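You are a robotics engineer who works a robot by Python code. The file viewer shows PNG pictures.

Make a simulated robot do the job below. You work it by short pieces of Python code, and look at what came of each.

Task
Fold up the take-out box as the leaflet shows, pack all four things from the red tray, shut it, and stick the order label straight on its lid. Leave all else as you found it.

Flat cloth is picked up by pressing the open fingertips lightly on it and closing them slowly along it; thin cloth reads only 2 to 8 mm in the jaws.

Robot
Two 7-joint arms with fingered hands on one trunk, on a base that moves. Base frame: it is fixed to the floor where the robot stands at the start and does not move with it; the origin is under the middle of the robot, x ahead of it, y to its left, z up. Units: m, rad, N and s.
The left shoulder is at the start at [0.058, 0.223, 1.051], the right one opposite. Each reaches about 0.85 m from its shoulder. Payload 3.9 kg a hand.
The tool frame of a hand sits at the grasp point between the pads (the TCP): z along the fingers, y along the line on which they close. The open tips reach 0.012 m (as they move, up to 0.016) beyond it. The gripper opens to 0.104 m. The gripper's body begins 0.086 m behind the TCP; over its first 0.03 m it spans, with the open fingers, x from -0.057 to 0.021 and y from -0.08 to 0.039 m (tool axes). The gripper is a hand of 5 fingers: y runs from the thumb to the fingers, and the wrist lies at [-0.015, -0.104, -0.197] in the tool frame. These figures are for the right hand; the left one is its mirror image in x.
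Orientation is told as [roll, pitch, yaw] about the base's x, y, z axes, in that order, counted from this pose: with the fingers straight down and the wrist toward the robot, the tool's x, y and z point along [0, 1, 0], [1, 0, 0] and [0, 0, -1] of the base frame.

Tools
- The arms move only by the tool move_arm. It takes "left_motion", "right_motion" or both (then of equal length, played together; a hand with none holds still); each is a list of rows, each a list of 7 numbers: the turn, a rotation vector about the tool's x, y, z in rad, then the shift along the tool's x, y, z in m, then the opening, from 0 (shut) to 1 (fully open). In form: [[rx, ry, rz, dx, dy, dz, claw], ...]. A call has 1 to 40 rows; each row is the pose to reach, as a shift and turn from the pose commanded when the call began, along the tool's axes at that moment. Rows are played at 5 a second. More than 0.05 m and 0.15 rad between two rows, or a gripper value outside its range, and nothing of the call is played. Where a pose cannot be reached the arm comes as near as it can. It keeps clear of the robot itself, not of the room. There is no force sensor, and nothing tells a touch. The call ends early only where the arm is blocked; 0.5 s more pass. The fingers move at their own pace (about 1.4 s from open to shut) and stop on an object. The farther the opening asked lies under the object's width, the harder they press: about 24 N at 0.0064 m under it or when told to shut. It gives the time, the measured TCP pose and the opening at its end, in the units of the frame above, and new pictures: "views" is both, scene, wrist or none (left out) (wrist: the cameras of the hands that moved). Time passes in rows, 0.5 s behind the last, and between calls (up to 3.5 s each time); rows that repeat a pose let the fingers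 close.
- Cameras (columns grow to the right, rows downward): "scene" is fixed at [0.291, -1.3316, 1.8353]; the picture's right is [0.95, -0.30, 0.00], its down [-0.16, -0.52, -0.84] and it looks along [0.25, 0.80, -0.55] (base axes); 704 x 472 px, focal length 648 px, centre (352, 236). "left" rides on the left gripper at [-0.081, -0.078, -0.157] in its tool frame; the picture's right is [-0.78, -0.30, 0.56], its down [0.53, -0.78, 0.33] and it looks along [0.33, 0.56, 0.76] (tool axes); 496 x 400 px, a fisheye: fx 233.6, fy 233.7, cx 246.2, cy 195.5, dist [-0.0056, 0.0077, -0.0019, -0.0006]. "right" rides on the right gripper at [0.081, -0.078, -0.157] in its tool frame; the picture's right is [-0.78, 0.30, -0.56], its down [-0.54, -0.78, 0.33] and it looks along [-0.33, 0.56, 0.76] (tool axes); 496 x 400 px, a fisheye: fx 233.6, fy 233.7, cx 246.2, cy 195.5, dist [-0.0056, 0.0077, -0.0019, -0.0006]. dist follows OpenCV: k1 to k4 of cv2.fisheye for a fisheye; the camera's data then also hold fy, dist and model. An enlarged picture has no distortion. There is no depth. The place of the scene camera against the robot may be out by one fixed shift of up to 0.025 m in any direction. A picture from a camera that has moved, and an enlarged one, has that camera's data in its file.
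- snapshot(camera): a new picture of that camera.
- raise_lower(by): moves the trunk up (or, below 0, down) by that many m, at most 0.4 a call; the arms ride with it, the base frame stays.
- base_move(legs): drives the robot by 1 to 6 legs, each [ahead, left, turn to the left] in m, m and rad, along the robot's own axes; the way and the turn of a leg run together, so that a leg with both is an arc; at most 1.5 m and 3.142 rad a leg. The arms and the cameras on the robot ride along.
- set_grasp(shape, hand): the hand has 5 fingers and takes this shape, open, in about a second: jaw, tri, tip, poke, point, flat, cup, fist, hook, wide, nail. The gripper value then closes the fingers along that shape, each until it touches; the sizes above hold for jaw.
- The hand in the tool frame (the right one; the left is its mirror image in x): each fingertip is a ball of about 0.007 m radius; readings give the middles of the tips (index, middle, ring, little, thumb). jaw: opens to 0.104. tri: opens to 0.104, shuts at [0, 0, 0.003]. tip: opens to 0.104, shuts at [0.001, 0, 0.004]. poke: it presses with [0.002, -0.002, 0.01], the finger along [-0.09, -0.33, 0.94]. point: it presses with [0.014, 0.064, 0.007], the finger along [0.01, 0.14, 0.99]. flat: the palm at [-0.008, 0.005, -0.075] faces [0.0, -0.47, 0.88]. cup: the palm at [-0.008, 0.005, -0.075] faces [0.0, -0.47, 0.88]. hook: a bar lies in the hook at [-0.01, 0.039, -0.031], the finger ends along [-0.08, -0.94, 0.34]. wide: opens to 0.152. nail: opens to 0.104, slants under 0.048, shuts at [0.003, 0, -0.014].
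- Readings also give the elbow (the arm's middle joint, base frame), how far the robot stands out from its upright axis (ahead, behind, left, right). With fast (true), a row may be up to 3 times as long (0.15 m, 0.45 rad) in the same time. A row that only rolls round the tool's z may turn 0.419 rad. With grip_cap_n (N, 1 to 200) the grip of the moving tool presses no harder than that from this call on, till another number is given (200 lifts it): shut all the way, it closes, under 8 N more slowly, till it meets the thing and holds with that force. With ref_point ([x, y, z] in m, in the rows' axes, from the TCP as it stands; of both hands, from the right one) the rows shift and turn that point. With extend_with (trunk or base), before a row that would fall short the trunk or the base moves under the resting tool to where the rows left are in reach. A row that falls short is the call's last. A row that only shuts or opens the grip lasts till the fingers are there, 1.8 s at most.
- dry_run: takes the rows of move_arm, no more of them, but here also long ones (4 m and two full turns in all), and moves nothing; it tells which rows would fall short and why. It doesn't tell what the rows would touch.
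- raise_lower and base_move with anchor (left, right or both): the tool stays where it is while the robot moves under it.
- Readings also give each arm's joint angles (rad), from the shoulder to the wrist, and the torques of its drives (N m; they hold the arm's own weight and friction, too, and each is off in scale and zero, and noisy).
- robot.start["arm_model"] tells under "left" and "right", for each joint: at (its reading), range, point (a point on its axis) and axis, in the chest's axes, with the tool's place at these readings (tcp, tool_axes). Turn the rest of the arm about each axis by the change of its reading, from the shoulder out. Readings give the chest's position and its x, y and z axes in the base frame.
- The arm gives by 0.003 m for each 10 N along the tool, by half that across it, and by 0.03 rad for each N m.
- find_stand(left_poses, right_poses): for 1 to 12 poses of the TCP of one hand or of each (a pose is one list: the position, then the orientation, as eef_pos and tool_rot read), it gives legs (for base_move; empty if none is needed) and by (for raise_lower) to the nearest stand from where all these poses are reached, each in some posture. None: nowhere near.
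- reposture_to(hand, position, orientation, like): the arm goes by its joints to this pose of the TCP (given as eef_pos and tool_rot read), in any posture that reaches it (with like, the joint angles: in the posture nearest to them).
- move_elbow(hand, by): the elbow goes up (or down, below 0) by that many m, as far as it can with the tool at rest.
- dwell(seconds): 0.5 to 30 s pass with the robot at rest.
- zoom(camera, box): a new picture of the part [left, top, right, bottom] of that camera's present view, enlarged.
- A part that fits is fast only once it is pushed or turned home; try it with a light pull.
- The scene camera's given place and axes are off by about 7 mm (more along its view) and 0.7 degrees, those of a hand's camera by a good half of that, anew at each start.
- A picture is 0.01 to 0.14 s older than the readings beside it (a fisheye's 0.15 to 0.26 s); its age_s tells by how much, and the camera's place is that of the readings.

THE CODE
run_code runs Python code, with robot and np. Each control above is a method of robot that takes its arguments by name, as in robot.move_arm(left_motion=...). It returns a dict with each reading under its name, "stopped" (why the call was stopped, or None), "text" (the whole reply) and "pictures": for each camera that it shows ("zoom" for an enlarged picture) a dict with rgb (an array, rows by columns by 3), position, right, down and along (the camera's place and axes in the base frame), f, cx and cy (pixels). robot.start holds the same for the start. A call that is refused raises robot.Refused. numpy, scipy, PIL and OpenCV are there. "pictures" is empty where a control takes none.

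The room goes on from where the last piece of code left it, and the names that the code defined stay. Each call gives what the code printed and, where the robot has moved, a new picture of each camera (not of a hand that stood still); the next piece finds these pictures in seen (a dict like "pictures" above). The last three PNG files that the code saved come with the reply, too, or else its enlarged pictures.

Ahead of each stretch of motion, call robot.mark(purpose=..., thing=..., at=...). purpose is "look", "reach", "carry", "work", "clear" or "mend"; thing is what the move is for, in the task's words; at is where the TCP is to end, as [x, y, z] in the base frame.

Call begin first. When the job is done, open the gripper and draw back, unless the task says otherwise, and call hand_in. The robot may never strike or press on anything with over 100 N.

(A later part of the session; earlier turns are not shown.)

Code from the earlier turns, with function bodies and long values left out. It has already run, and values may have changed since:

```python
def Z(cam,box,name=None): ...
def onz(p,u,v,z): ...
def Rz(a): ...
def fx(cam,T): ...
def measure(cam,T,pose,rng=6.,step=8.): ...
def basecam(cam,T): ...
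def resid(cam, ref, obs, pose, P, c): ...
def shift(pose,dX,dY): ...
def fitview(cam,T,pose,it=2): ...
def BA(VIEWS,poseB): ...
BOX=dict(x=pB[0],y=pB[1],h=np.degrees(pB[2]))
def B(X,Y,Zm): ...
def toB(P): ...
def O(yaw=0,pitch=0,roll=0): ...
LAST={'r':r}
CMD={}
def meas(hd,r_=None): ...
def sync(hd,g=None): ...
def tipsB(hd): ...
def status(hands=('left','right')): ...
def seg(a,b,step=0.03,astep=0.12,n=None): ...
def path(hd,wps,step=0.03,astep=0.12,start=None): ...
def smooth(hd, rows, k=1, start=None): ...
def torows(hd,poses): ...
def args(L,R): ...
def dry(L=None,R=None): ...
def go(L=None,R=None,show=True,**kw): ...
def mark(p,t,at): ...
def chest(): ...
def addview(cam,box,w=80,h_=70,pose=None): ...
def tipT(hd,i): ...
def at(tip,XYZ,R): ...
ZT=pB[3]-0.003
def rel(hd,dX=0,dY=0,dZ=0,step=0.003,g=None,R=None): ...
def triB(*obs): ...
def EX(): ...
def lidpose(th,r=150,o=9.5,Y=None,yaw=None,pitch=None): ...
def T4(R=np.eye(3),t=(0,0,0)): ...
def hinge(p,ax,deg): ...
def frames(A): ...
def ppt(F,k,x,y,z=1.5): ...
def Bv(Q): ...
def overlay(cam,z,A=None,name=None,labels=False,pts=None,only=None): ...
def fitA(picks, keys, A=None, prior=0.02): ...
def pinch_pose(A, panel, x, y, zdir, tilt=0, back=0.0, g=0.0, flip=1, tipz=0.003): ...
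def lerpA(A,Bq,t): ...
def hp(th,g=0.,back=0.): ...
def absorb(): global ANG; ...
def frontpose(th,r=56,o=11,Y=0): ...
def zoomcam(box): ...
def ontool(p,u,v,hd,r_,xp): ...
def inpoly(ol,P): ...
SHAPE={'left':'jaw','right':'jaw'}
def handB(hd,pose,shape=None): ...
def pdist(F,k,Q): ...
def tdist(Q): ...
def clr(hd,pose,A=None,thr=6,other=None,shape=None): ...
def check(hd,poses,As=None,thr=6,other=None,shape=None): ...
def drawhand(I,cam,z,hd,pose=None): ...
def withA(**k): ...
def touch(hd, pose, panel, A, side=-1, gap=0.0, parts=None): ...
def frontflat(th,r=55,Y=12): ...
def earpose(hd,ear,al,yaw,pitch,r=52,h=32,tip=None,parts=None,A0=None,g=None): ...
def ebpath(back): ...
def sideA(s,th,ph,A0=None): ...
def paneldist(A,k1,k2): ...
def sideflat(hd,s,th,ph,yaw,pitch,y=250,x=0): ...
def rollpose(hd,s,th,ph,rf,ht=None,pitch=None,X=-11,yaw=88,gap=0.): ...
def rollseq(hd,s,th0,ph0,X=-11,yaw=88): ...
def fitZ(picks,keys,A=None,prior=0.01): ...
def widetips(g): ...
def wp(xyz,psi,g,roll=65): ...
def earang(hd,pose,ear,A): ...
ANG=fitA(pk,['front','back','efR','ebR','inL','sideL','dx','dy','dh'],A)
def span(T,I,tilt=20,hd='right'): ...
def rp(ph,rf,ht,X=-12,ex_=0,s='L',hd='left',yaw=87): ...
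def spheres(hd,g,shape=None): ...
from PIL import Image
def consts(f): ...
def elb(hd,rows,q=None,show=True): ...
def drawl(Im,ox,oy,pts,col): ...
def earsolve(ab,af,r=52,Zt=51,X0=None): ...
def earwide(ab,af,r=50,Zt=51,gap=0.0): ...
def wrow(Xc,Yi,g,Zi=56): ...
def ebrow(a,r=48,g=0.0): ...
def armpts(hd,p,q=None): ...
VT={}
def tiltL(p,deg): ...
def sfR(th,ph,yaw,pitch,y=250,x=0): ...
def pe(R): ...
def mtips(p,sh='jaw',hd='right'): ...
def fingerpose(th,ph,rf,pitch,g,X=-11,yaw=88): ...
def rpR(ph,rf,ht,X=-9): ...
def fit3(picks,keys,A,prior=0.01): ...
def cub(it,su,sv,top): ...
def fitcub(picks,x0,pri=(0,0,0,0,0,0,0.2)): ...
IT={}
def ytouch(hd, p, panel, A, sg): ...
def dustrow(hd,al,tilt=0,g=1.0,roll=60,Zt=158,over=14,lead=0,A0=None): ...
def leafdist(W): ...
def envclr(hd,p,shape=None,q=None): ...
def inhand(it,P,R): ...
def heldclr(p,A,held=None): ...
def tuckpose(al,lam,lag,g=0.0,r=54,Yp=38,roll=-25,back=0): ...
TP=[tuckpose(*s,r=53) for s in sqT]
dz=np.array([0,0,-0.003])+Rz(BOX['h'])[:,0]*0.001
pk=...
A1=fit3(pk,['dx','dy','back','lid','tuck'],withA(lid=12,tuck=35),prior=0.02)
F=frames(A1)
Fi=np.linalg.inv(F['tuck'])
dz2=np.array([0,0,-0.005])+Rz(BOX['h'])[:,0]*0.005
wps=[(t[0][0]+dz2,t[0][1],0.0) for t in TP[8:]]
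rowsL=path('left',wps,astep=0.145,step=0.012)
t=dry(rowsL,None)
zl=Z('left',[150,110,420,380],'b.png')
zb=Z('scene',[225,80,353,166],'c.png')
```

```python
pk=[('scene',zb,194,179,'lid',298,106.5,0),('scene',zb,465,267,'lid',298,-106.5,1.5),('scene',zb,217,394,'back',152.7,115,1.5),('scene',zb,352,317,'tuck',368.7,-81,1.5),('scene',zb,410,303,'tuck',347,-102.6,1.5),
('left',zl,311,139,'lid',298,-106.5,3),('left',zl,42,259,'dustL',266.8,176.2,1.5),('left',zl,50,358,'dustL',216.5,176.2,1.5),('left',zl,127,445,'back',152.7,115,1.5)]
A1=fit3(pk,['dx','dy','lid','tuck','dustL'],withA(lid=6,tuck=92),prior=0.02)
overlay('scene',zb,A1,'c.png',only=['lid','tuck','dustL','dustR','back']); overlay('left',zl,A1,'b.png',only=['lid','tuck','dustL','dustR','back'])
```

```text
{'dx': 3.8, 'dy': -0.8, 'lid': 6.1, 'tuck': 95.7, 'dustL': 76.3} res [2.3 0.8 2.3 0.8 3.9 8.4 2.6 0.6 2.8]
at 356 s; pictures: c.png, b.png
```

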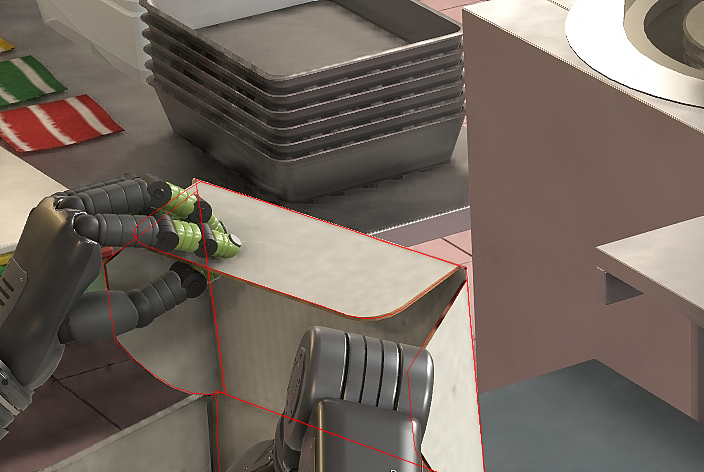

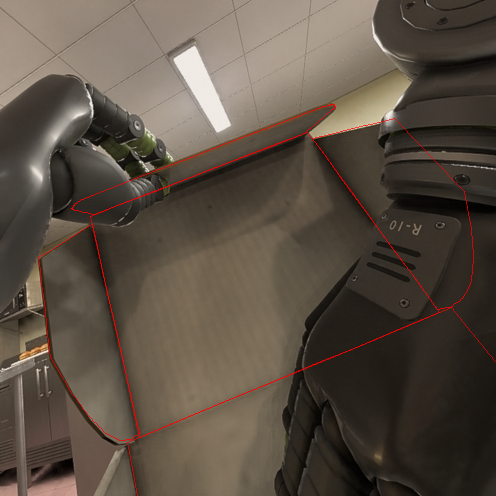

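```python
ANG.update(tuck=65,lid=-1)
ixJ=np.array([-0.006,0.059,0.003])
for yaw,roll in [(-25,-65),(-32,-65),(-38,-65),(-32,-75)]:
    R=O(yaw,0,roll); p=(at(ixJ,(74.3+1.5+2.3+7,76,52),R),R,1.0)
    print(yaw,roll,{k:v.tolist() for k,v in mtips(p,'jaw','left').items()},clr('left',p,ANG,thr=12),armpts('left',p,np.array([1.2,0.6,-0.6,1.2,1.6,-1.0,-0.5]))[1:])
# refine fork, butter, syrup with the later views
x0=IT['fork'].copy(); x0[:2]*=1000
IT['fork']=fitcub([('r_fork',142,96,-1,1,1),('r_fork',438,168,1,1,1),('r_fork',433,266,1,-1,1),('r_fork',102,220,-1,-1,1),('r_fork2',144,58,-1,1,1),('r_fork2',464,178,1,1,1),('r_fork2',457,280,1,-1,1),('r_fork2',86,188,-1,-1,1),
('r_h2',234,238,1,1,1),('r_h2',311,233,1,-1,1),('l_tray3',293,268,1,1,1),('l_tray3',292,237,1,-1,1),('l_tray3',301,278,1,1,0),('l_tray3',455,68,-1,-1,1),('l_tray3',468,104,-1,1,0)],x0,(0,0,0,0,0,0,0))
```

```text
-25 -65 {'index': [85.0, 76.0, 52.0], 'middle': [88.0, 82.0, 36.0], 'ring': [93.0, 91.0, 22.0], 'little': [100.0, 114.0, 17.0], 'thumb': [-21.0, 129.0, 47.0]} {'back': 'index_tip -1, index -1, middle_tip 2', 'lid': 'index 5', 'efL': 'thumb_tip 4', 'ebL': 'index 1', 'dustL': 'index 6', 'sideL': 'thumb_tip 2, index 2', 'rimL': 'index 8', 'inL': 'index 7, thumb_tip 9', 'table': 'little_tip 8'} (array([-284.,  339.,  101.]), array([ 17., 318., 118.]), 0.0, 0.75)
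-32 -65 {'index': [85.0, 76.0, 52.0], 'middle': [88.0, 81.0, 36.0], 'ring': [95.0, 90.0, 22.0], 'little': [105.0, 112.0, 17.0], 'thumb': [-14.0, 142.0, 47.0]} {'back': 'index_tip -1, index 1, middle_tip 3', 'lid': 'index 8', 'ebL': 'index 5', 'dustL': 'index 9', 'sideL': 'index 7', 'inL': 'index 11', 'table': 'little_tip 8'} (array([-255.,  309.,  126.]), array([ 47., 324., 118.]), 0.1, 0.55)
-38 -65 {'index': [85.0, 76.0, 52.0], 'middle': [89.0, 81.0, 36.0], 'ring': [96.0, 89.0, 22.0], 'little': [109.0, 109.0, 17.0], 'thumb': [-7.0, 152.0, 47.0]} {'back': 'index_tip -1, index 2, middle_tip 3', 'lid': 'index 11', 'ebL': 'index 9', 'dustL': 'index 12', 'sideL': 'index 11', 'table': 'little_tip 8'} (array([-219.,  263.,  183.]), array([ 70., 326., 118.]), 2.7, 0.12)
-32 -75 {'index': [85.0, 76.0, 52.0], 'middle': [87.0, 79.0, 35.0], 'ring': [92.0, 85.0, 20.0], 'little': [101.0, 106.0, 10.0], 'thumb': [-14.0, 141.0, 46.0]} {'back': 'index_tip -1, middle_tip 1, index 2', 'ebL': 'index 6', 'sideL': 'index 8', 'inL': 'index 11', 'table': 'little_tip 2, little 4, ring_tip 11'} (array([-245.,  288.,  130.]), array([ 52., 331.,  84.]), 0.2, 0.4)
[  0.779   0.146  24.266 130.207  39.411  19.416  15.158] BOX [ -95. -431.    0.] res [1.9 1.2 1.3 1.7 1.6 2.5 3.2 0.6 1.3 1.4 3.2 3.4 0.3 1.1 1.5]
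at 356 s; pictures: none, as the robot has not moved
```

```python
p=fx('right',VT['r_fork']); it=IT['fork']; h=np.radians(it[2]); uu=np.array([np.cos(h),np.sin(h)]); vv=np.array([-np.sin(h),np.cos(h)])
for n,pts in [('rib1',[(176,240),(112,400),(228,92)]),('rib2',[(239,248),(190,420),(275,110)]),('rib3',[(318,260),(275,450),(343,135)]),('rib4',[(381,268),(342,470),(386,150)])]:
    print(n,[(1000*np.array([(onz(p,u_,v_,ZT+0.0125)[:2]-it[:2])@uu,(onz(p,u_,v_,ZT+0.0125)[:2]-it[:2])@vv])).round(0).tolist() for u_,v_ in pts])
Rs=O(-29,0,-65); Pstop=at(ixJ,(85.5,76,52),Rs)
Pwait=at(ixJ,(100,128,58),Rs)
P0,R0_,_=CMD['left']; b=toB(P0); print(b)
rowsL1=[(B(b[0]-2,b[1],b[2]+7),R0_,0.25),(B(b[0]-6,b[1]+1,b[2]+16),R0_,0.5),(B(b[0]-22,b[1]+3,b[2]+22),R0_,0.65),(B(b[0]-50,b[1]+12,b[2]+24),R0_,0.7)]
wL=[(B(-62,120,215),O(-8,-65,-32),0.8,0.045),(B(-35,215,150),O(-20,-28,-52),1.0,0.045),(Pwait+Rz(BOX['h'])@np.array([-0.012,0.04,0.025]),O(-28,-4,-64),1.0,0.04),(Pwait,Rs,1.0,0.025)]
rowsL=rowsL1+smooth('left',path('left',wL,astep=0.14,start=rowsL1[-1]),start=rowsL1[-1])
fb=toB([it[0],it[1],ZT]); yf=it[2]-BOX['h']+90
Rk=O(yf,0,-20)
P1,R1_,g1=CMD['right']; b=toB(P1)
wR=[(B(b[0],b[1]+1,45),R1_,g1,0.02),(B(-8,-26,105),R1_,g1,0.035),(B(-55,-95,125),O(88,0,-20),0.7,0.045),(B(-90,-300,115),O(82,0,-20),0.7,0.048),(B(fb[0]-14,fb[1]+2,80),Rk,0.7,0.04)]
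rowsR=[CMD['right']]*4+smooth('right',path('right',wR))
n=max(len(rowsL),len(rowsR)); print(len(rowsL),len(rowsR))
rowsL+=[rowsL[-1]]*(n-len(rowsL)); rowsR+=[rowsR[-1]]*(n-len(rowsR))
check('left',rowsL[3:],thr=10,other=rowsR[3:]); print('R'); check('right',rowsR[5:],thr=12,other=rowsL[5:])
print(envclr('right',rowsR[-1])[0]); print(envclr('right',(B(fb[0],fb[1],18),Rk,0.5))[0])
q=None
for p in rowsL[::3]+[rowsL[-1]]:
    o=armpts('left',p,q); q=o[0]; fa=np.array([o[1]+(o[2]-o[1])*t for t in np.linspace(0,1,10)]); print(o[1:],tdist(fa).min().round(0))
t=dry(rowsL,rowsR)
```

```text
rib1 [[-41.0, -21.0], [-47.0, -64.0], [-36.0, 32.0]]
rib2 [[-19.0, -21.0], [-23.0, -69.0], [-16.0, 30.0]]
rib3 [[13.0, -22.0], [7.0, -77.0], [17.0, 27.0]]
rib4 [[42.0, -22.0], [33.0, -84.0], [40.0, 25.0]]
[ 21.72951809  39.26785479 209.53918442]
20 20
R
0 [  2. -26.  32.] {'inR': 'thumb_tip 10'}
1 [  1. -26.  49.] {'inR': 'thumb_tip 10'}
2 [ -3. -26.  75.] {'rimR': 'thumb_tip 11', 'inR': 'thumb_tip 10'}
3 [-13. -35. 100.] {'rimR': 'thumb_tip 12', 'inR': 'thumb_tip 12'}
{'leaf': ('wrist', 111), 'forearm': 106, 'label': 41, 'elbow': [-467.0, -549.0, 175.0], 'err': 0.1, 'margin': 0.62}
{'leaf': ('wrist', 77), 'forearm': 73, 'label': 20, 'elbow': [-464.0, -540.0, 152.0], 'err': 0.1, 'margin': 0.71}
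(array([-397.,  235.,  -36.]), array([-157.,  136.,  120.]), 0.0, 0.6) 88.0
(array([-418.,  280.,  -34.]), array([-205.,  148.,  137.]), 0.0, 0.42) 123.0
(array([-430.,  430.,   61.]), array([-229.,  234.,  175.]), 0.1, 0.29) 187.0
(array([-447.,  496.,  175.]), array([-202.,  318.,  198.]), 0.1, 0.44) 221.0
(array([-425.,  495.,  202.]), array([-139.,  396.,  201.]), 0.1, 0.57) 262.0
(array([-345.,  448.,  176.]), array([-44., 419., 175.]), 0.1, 0.27) 266.0
(array([-259.,  354.,  174.]), array([ 39., 394., 134.]), 0.2, 0.23) 212.0
(array([-247.,  332.,  173.]), array([ 49., 374., 124.]), 0.0, 0.23) 196.0
every row is in reach
left fingertips at the last pose, as now bent (base frame): [[0.562, 0.705, 0.854], [0.563, 0.715, 0.835], [0.562, 0.724, 0.821], [0.558, 0.742, 0.813], [0.549, 0.709, 0.845]]
right fingertips at the last pose, as now bent (base frame): [[0.736, 0.192, 0.868], [0.752, 0.196, 0.871], [0.764, 0.205, 0.881], [0.771, 0.206, 0.905], [0.794, 0.084, 0.871]]
at 356 s; pictures: scene
```

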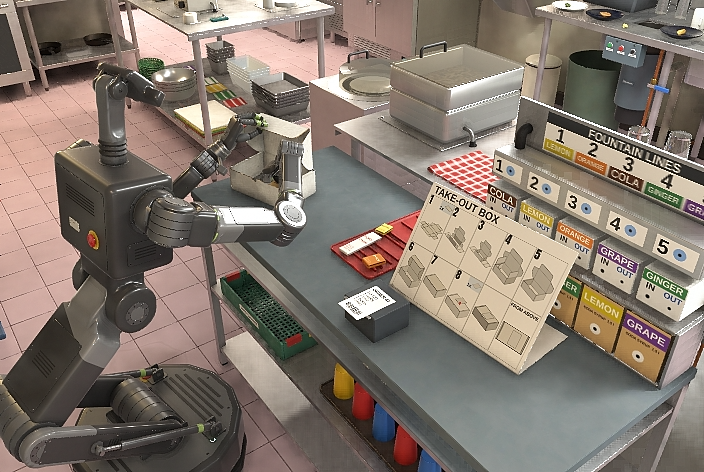

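```python
mark('reach','cutlery pack (fork and spoon)',B(fb[0],fb[1],16))
go(rowsL,rowsR)
print(toB(LAST['r']['right_elbow']).round(0),toB(LAST['r']['left_elbow']).round(0))
r=robot.set_grasp(shape='tip',hand='right'); LAST['r']=r; SHAPE['right']='jaw'
CMD['right']=(CMD['right'][0],CMD['right'][1],1.0)
print(r['right_fingertips'],r['right_width'])
VT['r_f3']=Z('right',[120,130,400,360],'a.png')
zb=Z('scene',[215,90,375,230],'c.png')
zl=Z('left',[130,60,400,330],'b.png')
```

```text
t 360.9 stopped None
left tcp [ 51.3 160.8  55.8] err [ 0.3 -0.4  1.9] rot err [ 0.2  0.  -0.3] w 0.0972 q [ 1.42  0.65 -1.25  0.51 -0.56  1.39  2.76]
   index [ 98.4 128.3  60.5] middle [103.4 132.7  43.8] thumb [ -0.8 188.   54.7] tq [13.59, 1.41, 2.77, 1.43, 1.67, -0.01, -0.03]
right tcp [-109.7 -429.    80. ] err [-1.2  0.3 -0. ] rot err [-0.2  0.2  0.2] w 0.1056 q [ 1.1   1.06 -0.6   1.55  1.74 -1.41 -1.28]
   index [-103.2 -371.5   74.2] middle [ -87.  -371.7   80.8] thumb [-120.8 -489.    78.7] tq [12.57, 6.92, 7.12, 1.02, 0.48, 0.61, 0.07]
[-468. -548.  170.] [-250.  340.  182.]
[[0.0012, 0.0589, 0.0018], [-0.0089, -0.004, -0.041], [-0.025, -0.0071, -0.0517], [-0.0377, -0.0094, -0.0549], [-0.0005, -0.0593, 0.0008]] 0.0922
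at 364 s; pictures: scene, right, left, a.png, c.png, b.png
```

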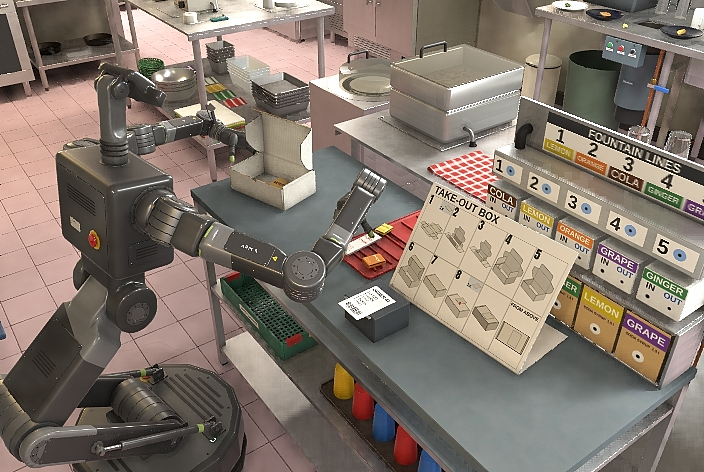

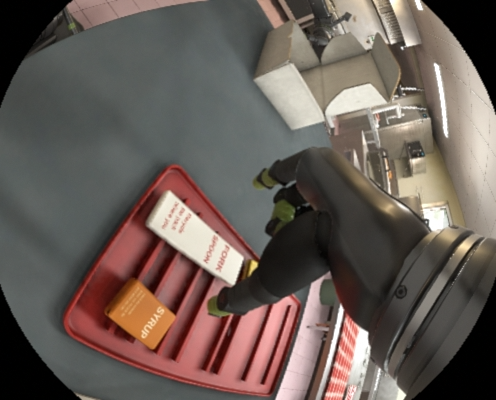

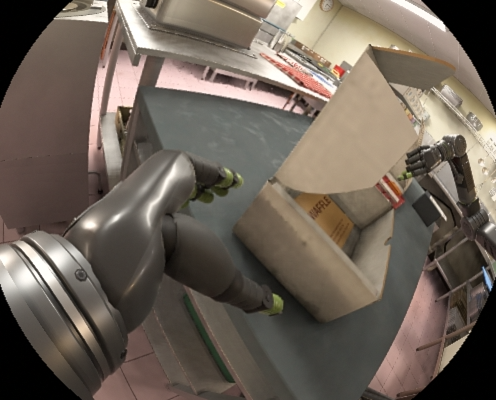

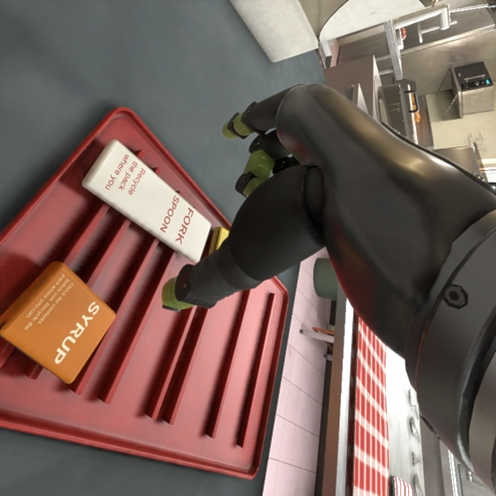

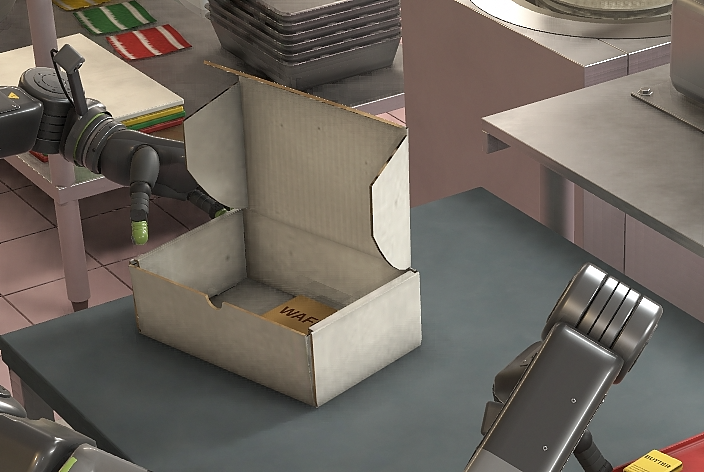

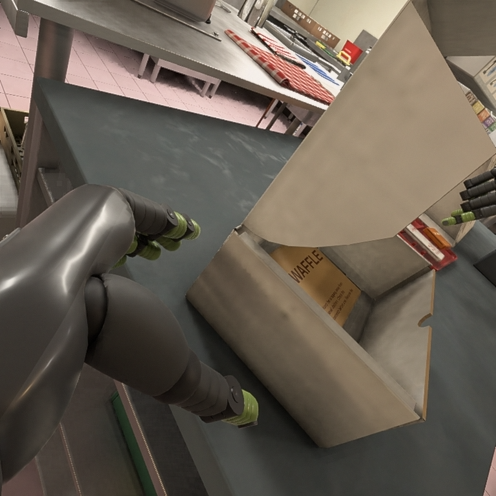

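```python
x0=IT['fork'].copy(); x0[:2]*=1000; x0[5]=22.3; x0[6]=14.3
a=fitcub([('r_f3',113,138,-1,1,1),('r_f3',80,183,-1,-1,1),('r_f3',197,265,1,-1,1),('r_f3',212,229,1,1,1)],x0,(0,0,0,0,0,5,5))
x1=x0.copy()
b=fitcub([('r_f3',113,138,-1,1,1),('r_f3',80,183,-1,-1,1),('r_f3',197,265,1,-1,1),('r_f3',212,229,1,1,1),('l_tray3',293,268,1,1,1),('l_tray3',292,237,1,-1,1),('l_tray3',301,278,1,1,0),('l_tray3',455,68,-1,-1,1),('l_tray3',468,104,-1,1,0),('s_tray',93,271,-1,1,1),('s_tray',308,167,1,1,1),('s_tray',362,203,1,-1,1),('s_tray',149,307,-1,-1,1),('s_tray',150,320,-1,-1,0)],x1,(0,0,0,0,0,0,0))
x0=IT['syrup'].copy(); x0[:2]*=1000; x0[5]=24.5; x0[6]=14.3
c=fitcub([('r_f3',61,261,-1,1,1),('r_f3',117,313,1,1,1),('r_f3',68,385,1,-1,1),('r_f3',-1,332,-1,-1,1)],x0,(0,0,0,0,0,5,5))
pk=[('scene',zb,129,265,'front',-152.3,115,0),('scene',zb,138,333,'floor',-74.3,117,0),('scene',zb,316,406,'floor',-74.3,-117,0),('scene',zb,306,337,'front',-152.3,-115,0),('scene',zb,238,74,'lid',298,106.5,3),('scene',zb,408,128,'lid',298,-106.5,1.5),('scene',zb,183,121,'dustL',266.8,176.2,1.5),('scene',zb,371,183,'dustR',266.8,-176.2,1.5),('scene',zb,422,343,'floor',74.3,-117,0),('scene',zb,205,62,'tuck',367,89,1.5),
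('left',zl,187,299,'floor',74.3,117,0),('left',zl,323,448,'floor',-74.3,117,0),('left',zl,427,417,'front',-152.3,115,0),('left',zl,236,229,'back',152.7,115,0),('left',zl,411,2,'dustL',290.9,106.5,0),('left',zl,393,238,'dustL',216.5,176.2,0),('left',zl,435,270,'front',-152.3,-115,1.5)]
A1=fit3(pk,['dx','dy','dh','front','back','lid','tuck','dustL','dustR'],ANG,prior=0.02)
overlay('scene',zb,A1,'c.png'); overlay('left',zl,A1,'b.png')
ANG.update(A1); absorb()
pl=fx('left',zl)
for u_,v_ in [(360,290),(338,327),(312,247)]: print(toB(onz(pl,u_,v_,ZT+0.018)).round(0))
ps=fx('scene',zb)
for u_,v_ in [(300,296),(262,314),(338,311)]: print('s',toB(onz(ps,u_,v_,ZT+0.018)).round(0))
```

```text
[  0.777   0.142  22.773 130.834  37.602  22.301  14.3  ] BOX [ -99. -433.    0.] res [0.7 0.9 2.1 1.4]
[  0.78    0.144  23.579 130.318  37.743  20.091  14.444] BOX [ -95. -433.    0.] res [3.3 4.5 2.5 1.7 0.8 1.8 1.1 1.6 1.5 0.2 0.5 1.1 0.6 1.3]
[7.8500e-01 5.1000e-02 8.9900e+00 5.2710e+01 3.9488e+01 2.4501e+01
 1.4300e+01] BOX [-145. -512.    0.] res [1.5 0.6 0.7 1.1]
{'dx': -1.3, 'dy': 1.3, 'dh': 0.7, 'front': 86.9, 'back': 86.5, 'lid': 1.8, 'tuck': 61.3, 'dustL': 79.8, 'dustR': 78.7} res [1.3 2.4 1.7 1.9 0.8 2.1 0.2 1.3 4.3 1.5 1.2 1.1 3.7 1.1 1.4 1.3 3.1]
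[-43. -77.  18.]
[-39.  14.  18.]
[ 31. -72.  18.]
s [56. 21. 18.]
s [ 6. 25. 18.]
s [ 55. -31.  18.]
at 364 s; pictures: c.png, b.png
```

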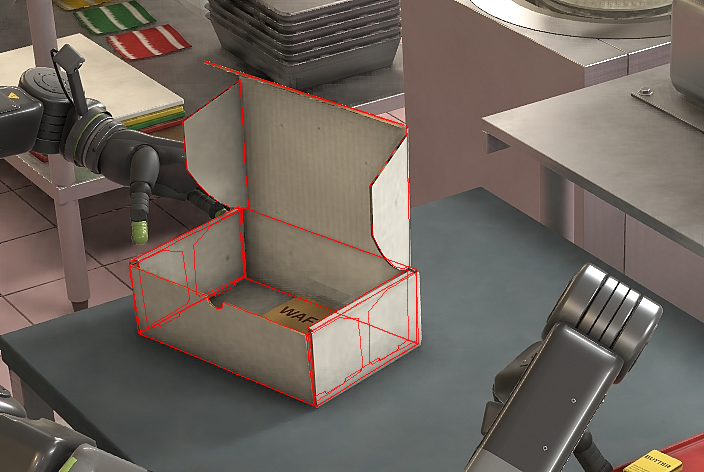

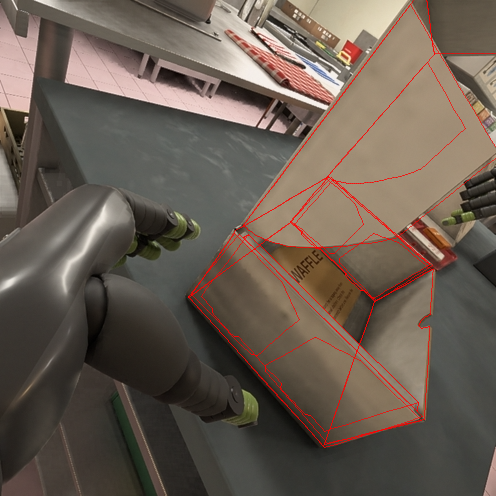

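```python
IT['fork']=np.array([0.778,0.1425,23.2,130.5,37.7,21.8,14.3]); it=IT['fork']
IT['syrup']=np.array([0.7855,0.051,9.2,53,39.3,24.3,14.3])
h=np.radians(it[2]); uu=np.array([np.cos(h),np.sin(h),0])
Rk=O(it[2]-BOX['h']+90,0,-20)
tp=np.array([0.0005,0,0.003])
Pg=np.array([it[0],it[1],ZT+0.0172])-uu*0.001-Rk@tp+Rz(BOX['h'])[:,0]*0.001
rowsR=path('right',[(Pg+np.array([0,0,0.03])-uu*0.004,Rk,0.48,0.017),(Pg+np.array([0,0,0.012]),Rk,0.47,0.01),(Pg,Rk,0.47,0.007)])
rowsR=[(p[0],p[1],g) for p,g in zip(rowsR,[0.5]+[0.47]*9)]; print(len(rowsR))
go(None,rowsR); print(toB(LAST['r']['right_elbow']).round(0))
VT['r_g']=Z('right',[170,130,330,310],'a.png')
zs_=Z('scene',[330,205,430,280],'c.png')
```

```text
6
t 367.8 stopped None
right tcp [-104.  -435.2   19.4] err [-2.3 -2.1 -0.8] rot err [0.2 0.1 0.2] w 0.0488 q [ 1.    1.04 -0.64  1.49  1.72 -1.28 -1.38]
   index [ -96.5 -405.2   15.7] middle [-112.2 -438.1   66.6] thumb [-110.1 -467.    16.1] tq [11.54, 7.88, 7.41, 1.59, 0.57, 0.56, 0.03]
[-478. -539.  151.]
at 369 s; pictures: scene, right, a.png, c.png
```

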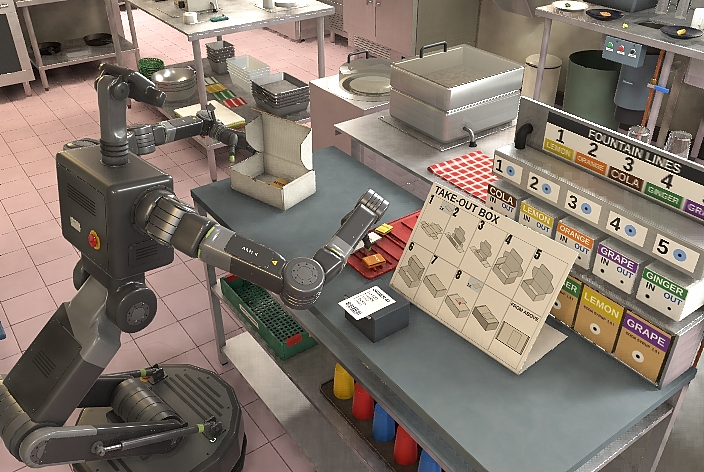

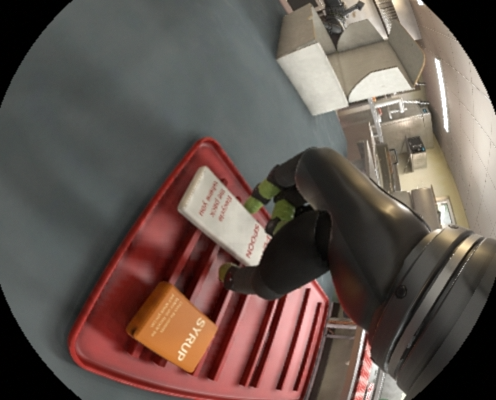

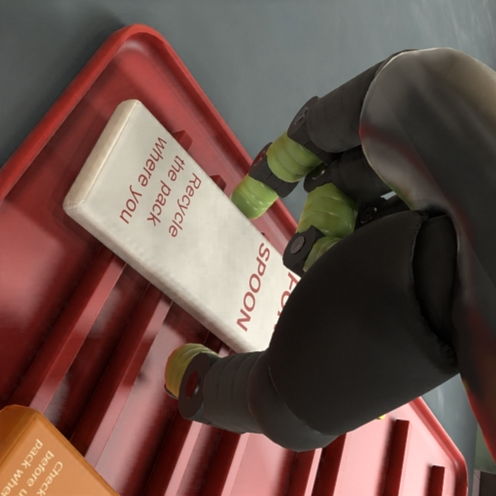

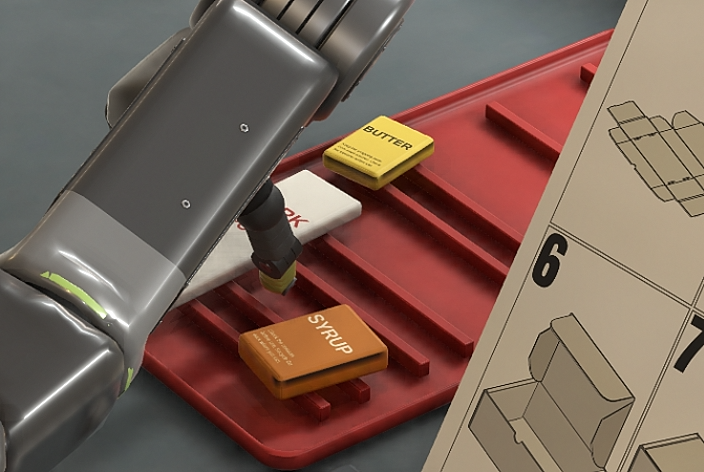

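```python
P0,R0_,_=CMD['right']; ty=R0_[:,1]
P1=P0+ty*0.003+np.array([0,0,0.001])
go(None,[(P1,R0_,0.4),(P1,R0_,0.25)],grip_cap_n=8)
print(LAST['r']['right_fingertips'])
VT['r_g']=Z('right',[170,130,330,310],'a.png')
```

```text
t 372.7 stopped None
right tcp [-104.2 -432.2   20.5] err [-3.1 -2.  -0.7] rot err [0.3 0.1 0.2] w 0.033 q [ 1.01  1.04 -0.65  1.5   1.72 -1.28 -1.37]
   index [ -99.  -408.7   16.7] middle [-114.4 -434.5   73.4] thumb [-108.7 -457.8   17.5] tq [11.75, 8.5, 6.5, 1.63, 0.47, 0.45, 0.04]
[[0.0014, 0.024, 0.0036], [-0.0092, -0.0042, -0.053], [-0.0248, -0.0073, -0.06], [-0.036, -0.0078, -0.066], [-0.0001, -0.026, 0.003]]
at 373 s; pictures: scene, right, a.png
```

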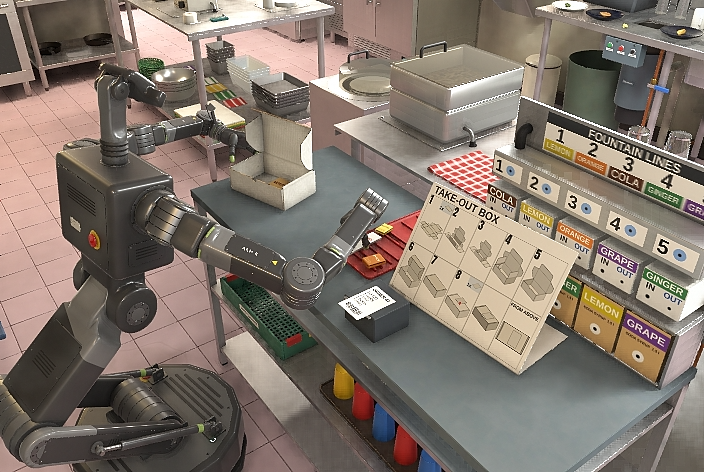

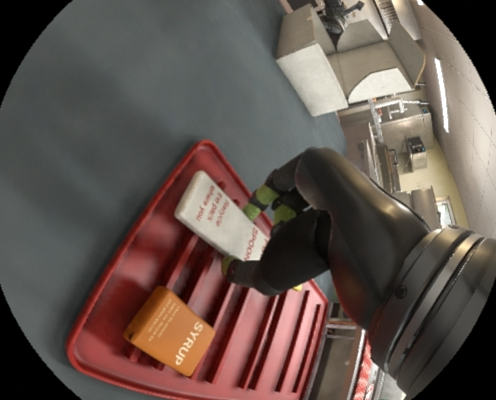

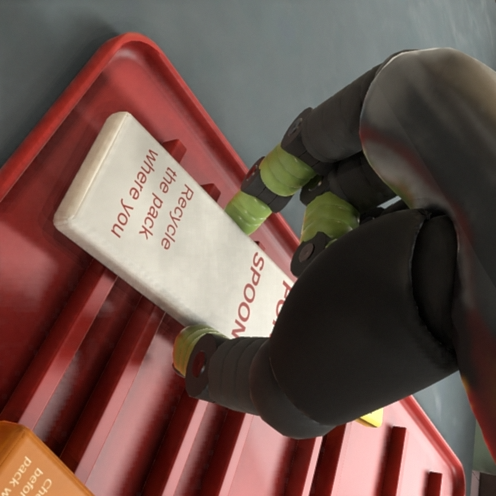

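```python
p=fx('right',VT['r_g']); Pm,Rm_=meas('right')
cs=[onz(p,128,110,ZT+0.0218),onz(p,70,223,ZT+0.0218),onz(p,228,212,ZT+0.0218),onz(p,185,324,ZT+0.0218)]
for c in cs: print(toB(c).round(1),((c-Pm)@Rm_*1000).round(1))
d1=cs[2]-cs[0]; d2=cs[3]-cs[1]; hh=np.degrees(np.arctan2(d1[1]+d2[1],d1[0]+d2[0])); print('heading',hh)
it=IT['fork'].copy(); it[2]=(hh+it[2])/2; h=np.radians(it[2]); uu=np.array([np.cos(h),np.sin(h),0])
mid=(cs[0]+cs[1])/2+uu*0.0652
vv=np.array([-np.sin(h),np.cos(h),0]); mid=mid+vv*((Pm-Rm_[:,1]*0.001-mid)@vv)
it[:2]=mid[:2]; HELD=inhand(it,Pm,Rm_); cW=HELD.mean(0); print(it,(cW*1000).round(1))
dyaw=BOX['h']-it[2]
H=Rz(dyaw); Rb=H@CMD['right'][1]; print(pe(Rb))
g=0.25; P0,R0_,_=CMD['right']
wps=[(P0+np.array([0,0,0.03]),R0_,g,0.016),(at(cW,(-100,-370,100),R0_),R0_,g,0.045),(at(cW,(-88,-170,122),Rb),Rb,g,0.048),(at(cW,(-72,-40,120),Rb),Rb,g,0.045),(at(cW,(-25,48,112),Rb),Rb,g,0.035),(at(cW,(2,63,98),Rb),Rb,g,0.02)]
rowsR=smooth('right',path('right',wps,astep=0.14)); print(len(rowsR))
for i,p_ in enumerate(rowsR):
    a=clr('right',(p_[0],p_[1],0.35),ANG,thr=15); h_=heldclr(p_,ANG)
    if a or h_: print(i,toB(p_[0]).round(0),a,h_)
t=dry(None,rowsR)
```

```text
[-160.3 -399.6   21.8] [ 57.7  19.6 -22.3]
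[-167.3 -436.8   21.8] [ 56.5 -18.1 -22.1]
[-110.2 -409.5   21.8] [ 9.8 20.9 -4.9]
[-119.8 -449.2   21.8] [ 10.4 -20.   -5.3]
heading 23.11604277915376
[  0.77891935   0.1424316   23.15802139 130.5         37.7
  21.8         14.3       ] [-2.9 -1.   3.6]
[ 90.  -0. -20.]
17
16 [ -2.  64. 100.] {'dustL': 'ring 9, palm 13, little_tip 14', 'rimL': 'index_tip 15', 'inL': 'index_tip 15'} {'lid': 11}
every row is in reach
right fingertips at the last pose, as now bent (base frame): [[0.553, 0.621, 0.887], [0.558, 0.592, 0.949], [0.571, 0.598, 0.96], [0.578, 0.602, 0.97], [0.582, 0.58, 0.888]]
at 376 s; pictures: scene
```

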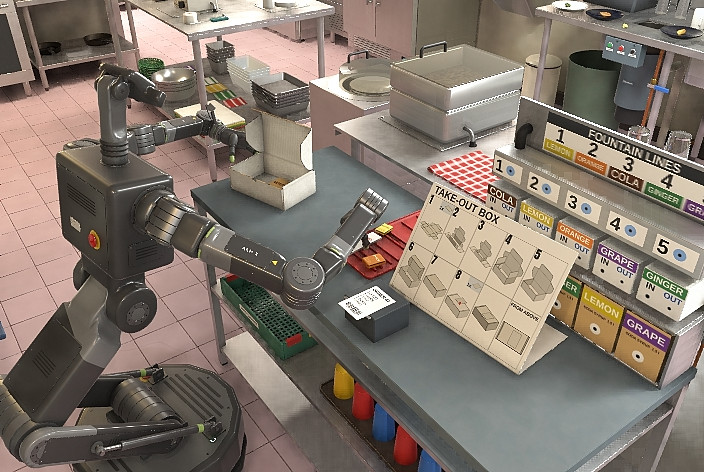

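```python
Rb=O(90,-3,-20)
wps=[(P0+np.array([0,0,0.03]),R0_,g,0.016),(at(cW,(-100,-370,100),R0_),R0_,g,0.045),(at(cW,(-88,-170,122),Rb),Rb,g,0.048),(at(cW,(-72,-40,120),Rb),Rb,g,0.045),(at(cW,(-28,46,112),Rb),Rb,g,0.035),(at(cW,(0,60,96),Rb),Rb,g,0.02)]
rowsR=smooth('right',path('right',wps,astep=0.14))
mark('carry','cutlery pack (fork and spoon)',B(4,61,10))
go(None,rowsR)
zr=Z('right',[130,100,380,350],'a.png')
zb=Z('scene',[225,130,321,195],'c.png')
zl=Z('left',[230,100,420,330],'b.png')
```

```text
t 380.3 stopped None
right tcp [-6.8 58.9 98.4] err [-2.8 -2.  -0.1] rot err [-0.1  0.2 -0.1] w 0.0336 q [ 1.49 -0.02 -1.04  1.13  1.32 -1.18 -0.82]
   index [-5.5 82.8 96.1] middle [-18.2  54.3 157. ] thumb [-6.4 33.8 94.3] tq [18.26, -1.35, 6.33, 2.03, 0.11, 0.89, -0.02]
at 383 s; pictures: scene, right, a.png, c.png, b.png
```

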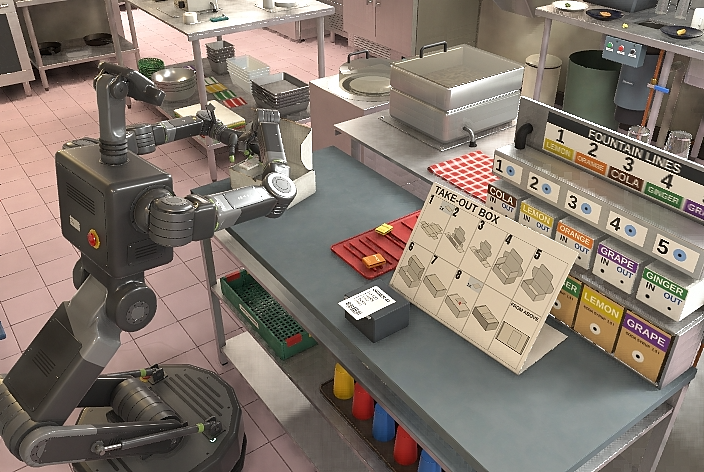

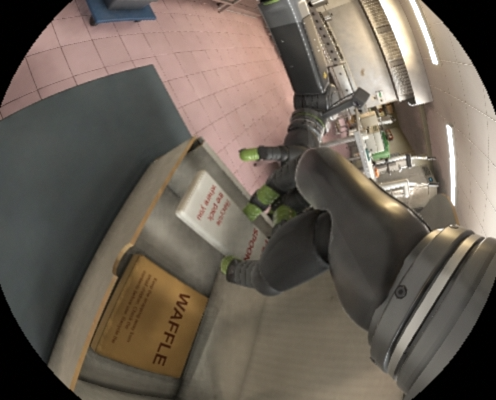

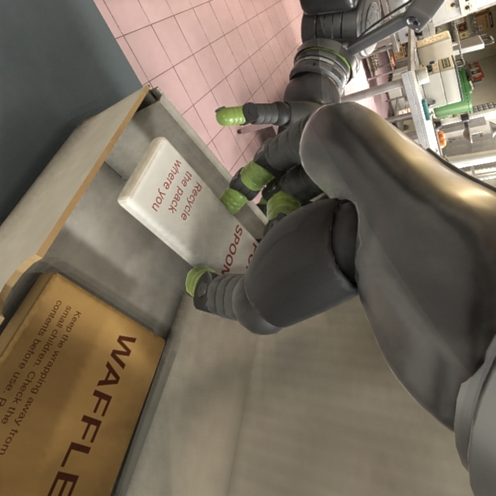

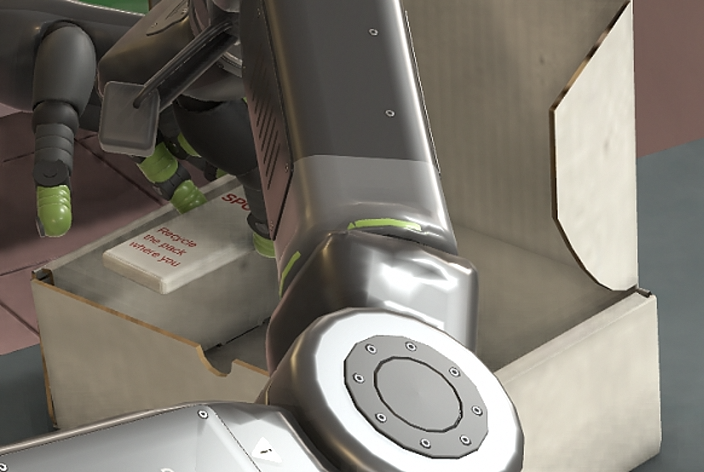

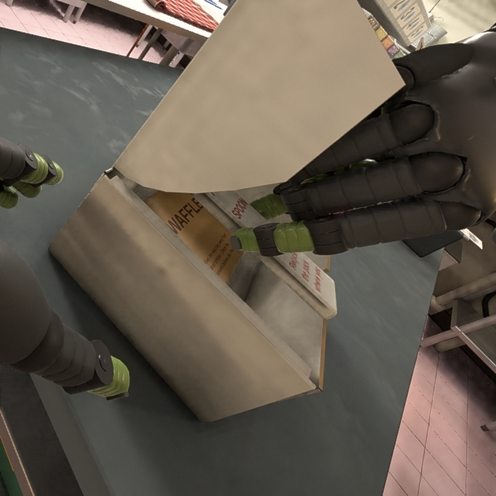

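```python
status()
print(cW, HELD)
```

```text
t 380.3 stopped None
left tcp [ 56.1 158.7  55.6] err [ 2.  -0.6  1.7] rot err [ 0.2  0.  -0.3] w 0.0972 q [ 1.42  0.65 -1.25  0.5  -0.56  1.39  2.76]
   index [102.8 125.5  60.3] middle [107.9 129.9  43.6] thumb [  4.3 186.4  54.5] tq [12.93, 1.56, 2.66, 1.87, 1.65, -0.1, 0.0]
right tcp [-6.8 58.9 98.4] err [-2.8 -2.  -0.1] rot err [-0.1  0.2 -0.1] w 0.0336 q [ 1.49 -0.02 -1.04  1.13  1.32 -1.18 -0.82]
   index [-5.5 82.8 96.1] middle [-18.2  54.3 157. ] thumb [-6.4 33.8 94.3] tq [18.26, -1.35, 6.33, 2.03, 0.11, 0.89, -0.02]
[-0.00288113 -0.00103177  0.00360093] [[ 0.05966071  0.01812656 -0.01506521]
 [-0.06297169  0.01747146  0.0295567 ]
 [-0.06285831 -0.02022759  0.02931485]
 [ 0.05977409 -0.0195725  -0.01530706]
 [ 0.05709605  0.01816406 -0.02211299]
 [-0.06553635  0.01750896  0.02250893]
 [-0.06542296 -0.02019009  0.02226708]
 [ 0.05720944 -0.019535   -0.02235483]]
at 383 s; pictures: none, as the robot has not moved
```

```python
P,R=meas('right')
print(np.array([toB(P+R@x) for x in HELD]).round(1))
print(toB(P+R@cW))
for dz in (0,-20,-40,-60,-80,-86):
    p=(CMD['right'][0]+Rz(BOX['h'])@np.array([4,1,dz])/1000,Rb,0.25)
    print(dz,clr('right',p,None,12,CMD['left']),heldclr(p,ANG),armpts('right',p)[1:])
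zs=Z('scene',[130,130,330,330],'a.png')
Image.fromarray(robot.snapshot(camera='right')['pictures']['right']['rgb']).resize((992,800)).save('b.png')
Image.fromarray(robot.snapshot(camera='left')['pictures']['left']['rgb']).resize((992,800)).save('c.png')
```

```text
[[-68.   77.4  93.3]
 [ 62.5  76.6  92.8]
 [ 62.3  38.9  91. ]
 [-68.2  39.7  91.5]
 [-68.   77.  100.8]
 [ 62.5  76.2 100.3]
 [ 62.3  38.6  98.5]
 [-68.2  39.3  98.9]]
[-2.83615858 57.95143729 95.89204985]
0 {} {'back': 14, 'lid': 9} (array([-260., -255.,  194.]), array([-53., -52., 283.]), 0.0, 0.35)
-20 {} {'back': 8, 'lid': 8} (array([-263., -256.,  183.]), array([-53., -52., 263.]), 0.0, 0.35)
-40 {'rimL': 'middle 11', 'inL': 'middle 11'} {'front': 14, 'back': 7} (array([-266., -257.,  173.]), array([-53., -52., 243.]), 0.0, 0.36)
-60 {'rimL': 'middle 6, ring 9', 'inL': 'middle 6, ring 9'} {'front': 13, 'back': 5} (array([-269., -257.,  162.]), array([-53., -52., 223.]), 0.0, 0.36)
-80 {'floor': 'index_tip 2, thumb_tip 3, middle_tip 8', 'efL': 'middle 11', 'sideL': 'middle 12', 'rimL': 'middle 5, ring 8, index 11', 'inL': 'middle 5, ring 8, index 11', 'table': 'index_tip 5, thumb_tip 6, middle_tip 11'} {'floor': 8, 'front': 12, 'back': 4} (array([-272., -256.,  152.]), array([-53., -52., 203.]), 0.0, 0.36)
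-86 {'floor': 'index_tip -4, thumb_tip -3, middle_tip 2', 'efL': 'middle 10', 'sideL': 'middle 12', 'rimL': 'middle 5, ring 8, index 11', 'inL': 'middle 5, ring 8, index 11', 'table': 'index_tip -1, thumb_tip 0, middle_tip 5'} {'floor': 2, 'front': 12, 'back': 4} (array([-273., -256.,  150.]), array([-53., -52., 197.]), 0.0, 0.36)
at 386 s; pictures: a.png, b.png, c.png
```

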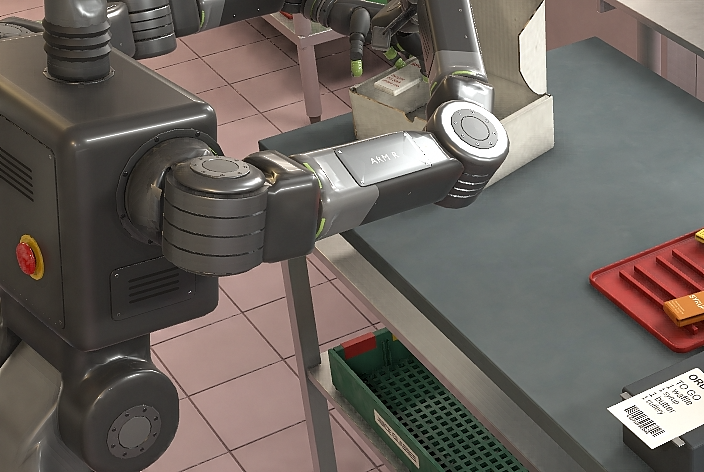

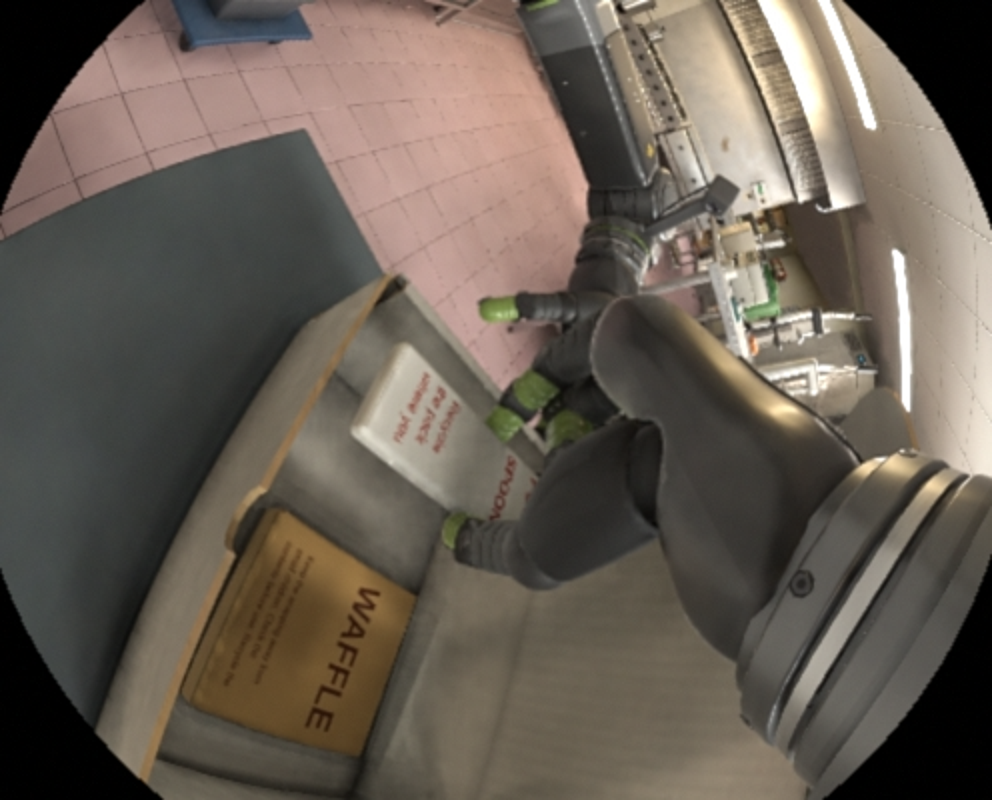

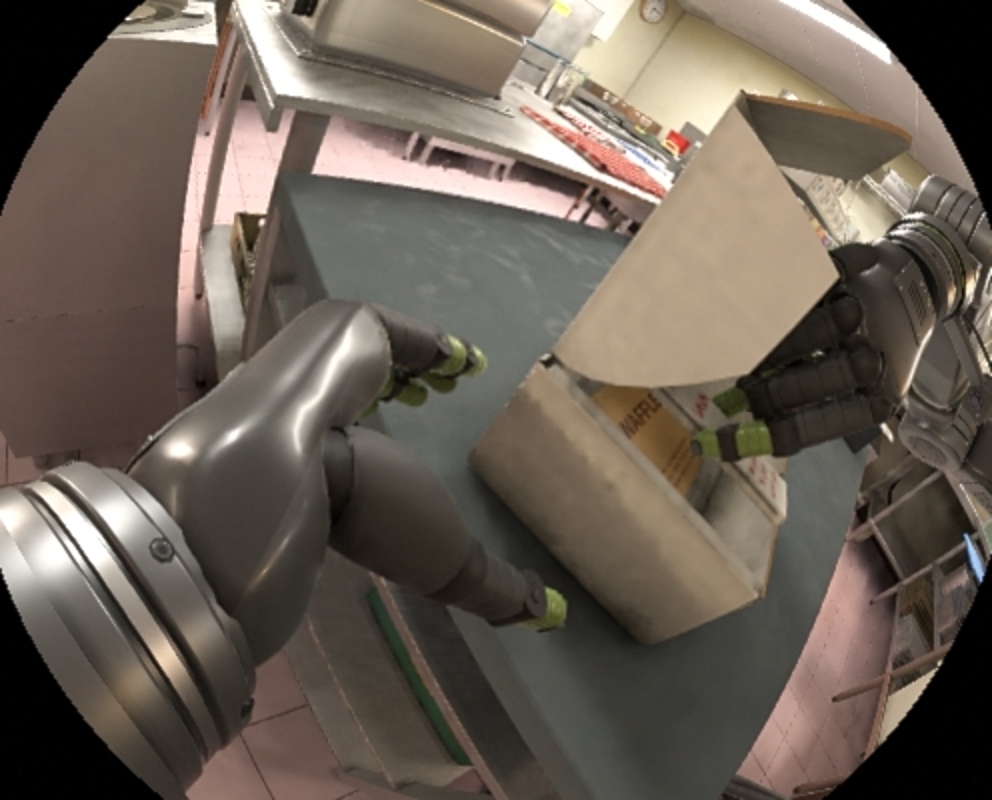

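```python
P0=CMD['right'][0]
d=lambda X,Y,Z_: P0+Rz(BOX['h'])@np.array([X,Y,Z_])/1000
rows=path('right',[(d(4,2,-12),None,None,0.012),(d(5,2,-70),None,None,0.018),(d(5,2,-84),None,None,0.007)])
t=dry(R=rows)
if t.startswith('every'):
    mark('carry','cutlery pack',rows[-1][0])
    go(R=rows)
    P,R=meas('right');print(np.array([toB(P+R@x) for x in HELD]).round(1))
```

```text
every row is in reach
right fingertips at the last pose, as now bent (base frame): [[0.557, 0.622, 0.802], [0.563, 0.591, 0.863], [0.576, 0.596, 0.874], [0.584, 0.6, 0.884], [0.586, 0.581, 0.8]]
t 390.4 stopped None
right tcp [-0.3 61.5 16.4] err [-1.4 -1.4  1.9] rot err [ 0.1  0.  -0.1] w 0.0351 q [ 1.4  -0.02 -1.15  1.06  1.32 -1.02 -0.9 ]
   index [ 1.  85.4 14.2] middle [-12.   56.8  75. ] thumb [ 2.  36.5 11.9] tq [16.26, -2.14, 4.93, 1.93, 0.19, 0.58, 0.04]
[[-61.5  80.   11. ]
 [ 69.   79.2  11.1]
 [ 68.8  41.5   9.3]
 [-61.7  42.3   9.2]
 [-61.5  79.6  18.5]
 [ 69.   78.8  18.6]
 [ 68.8  41.1  16.8]
 [-61.7  42.   16.7]]
at 391 s; pictures: scene, right
```

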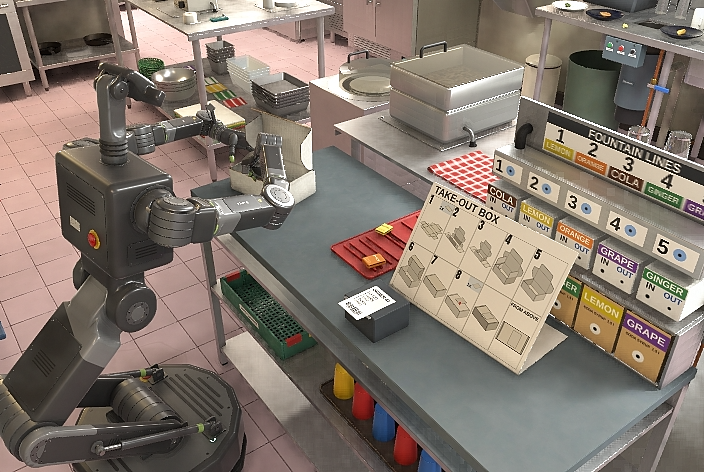

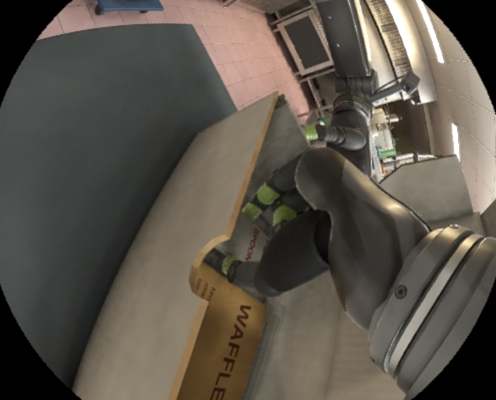

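```python
zr=Z('right',[170,70,350,300],'a.png')
zl=Z('left',[210,120,420,330])
overlay('left',zl,ANG,'b.png')
zs=Z('scene',[200,100,340,230]); overlay('scene',zs,ANG,'c.png')
```

```text
at 394 s; pictures: a.png, b.png, c.png
```

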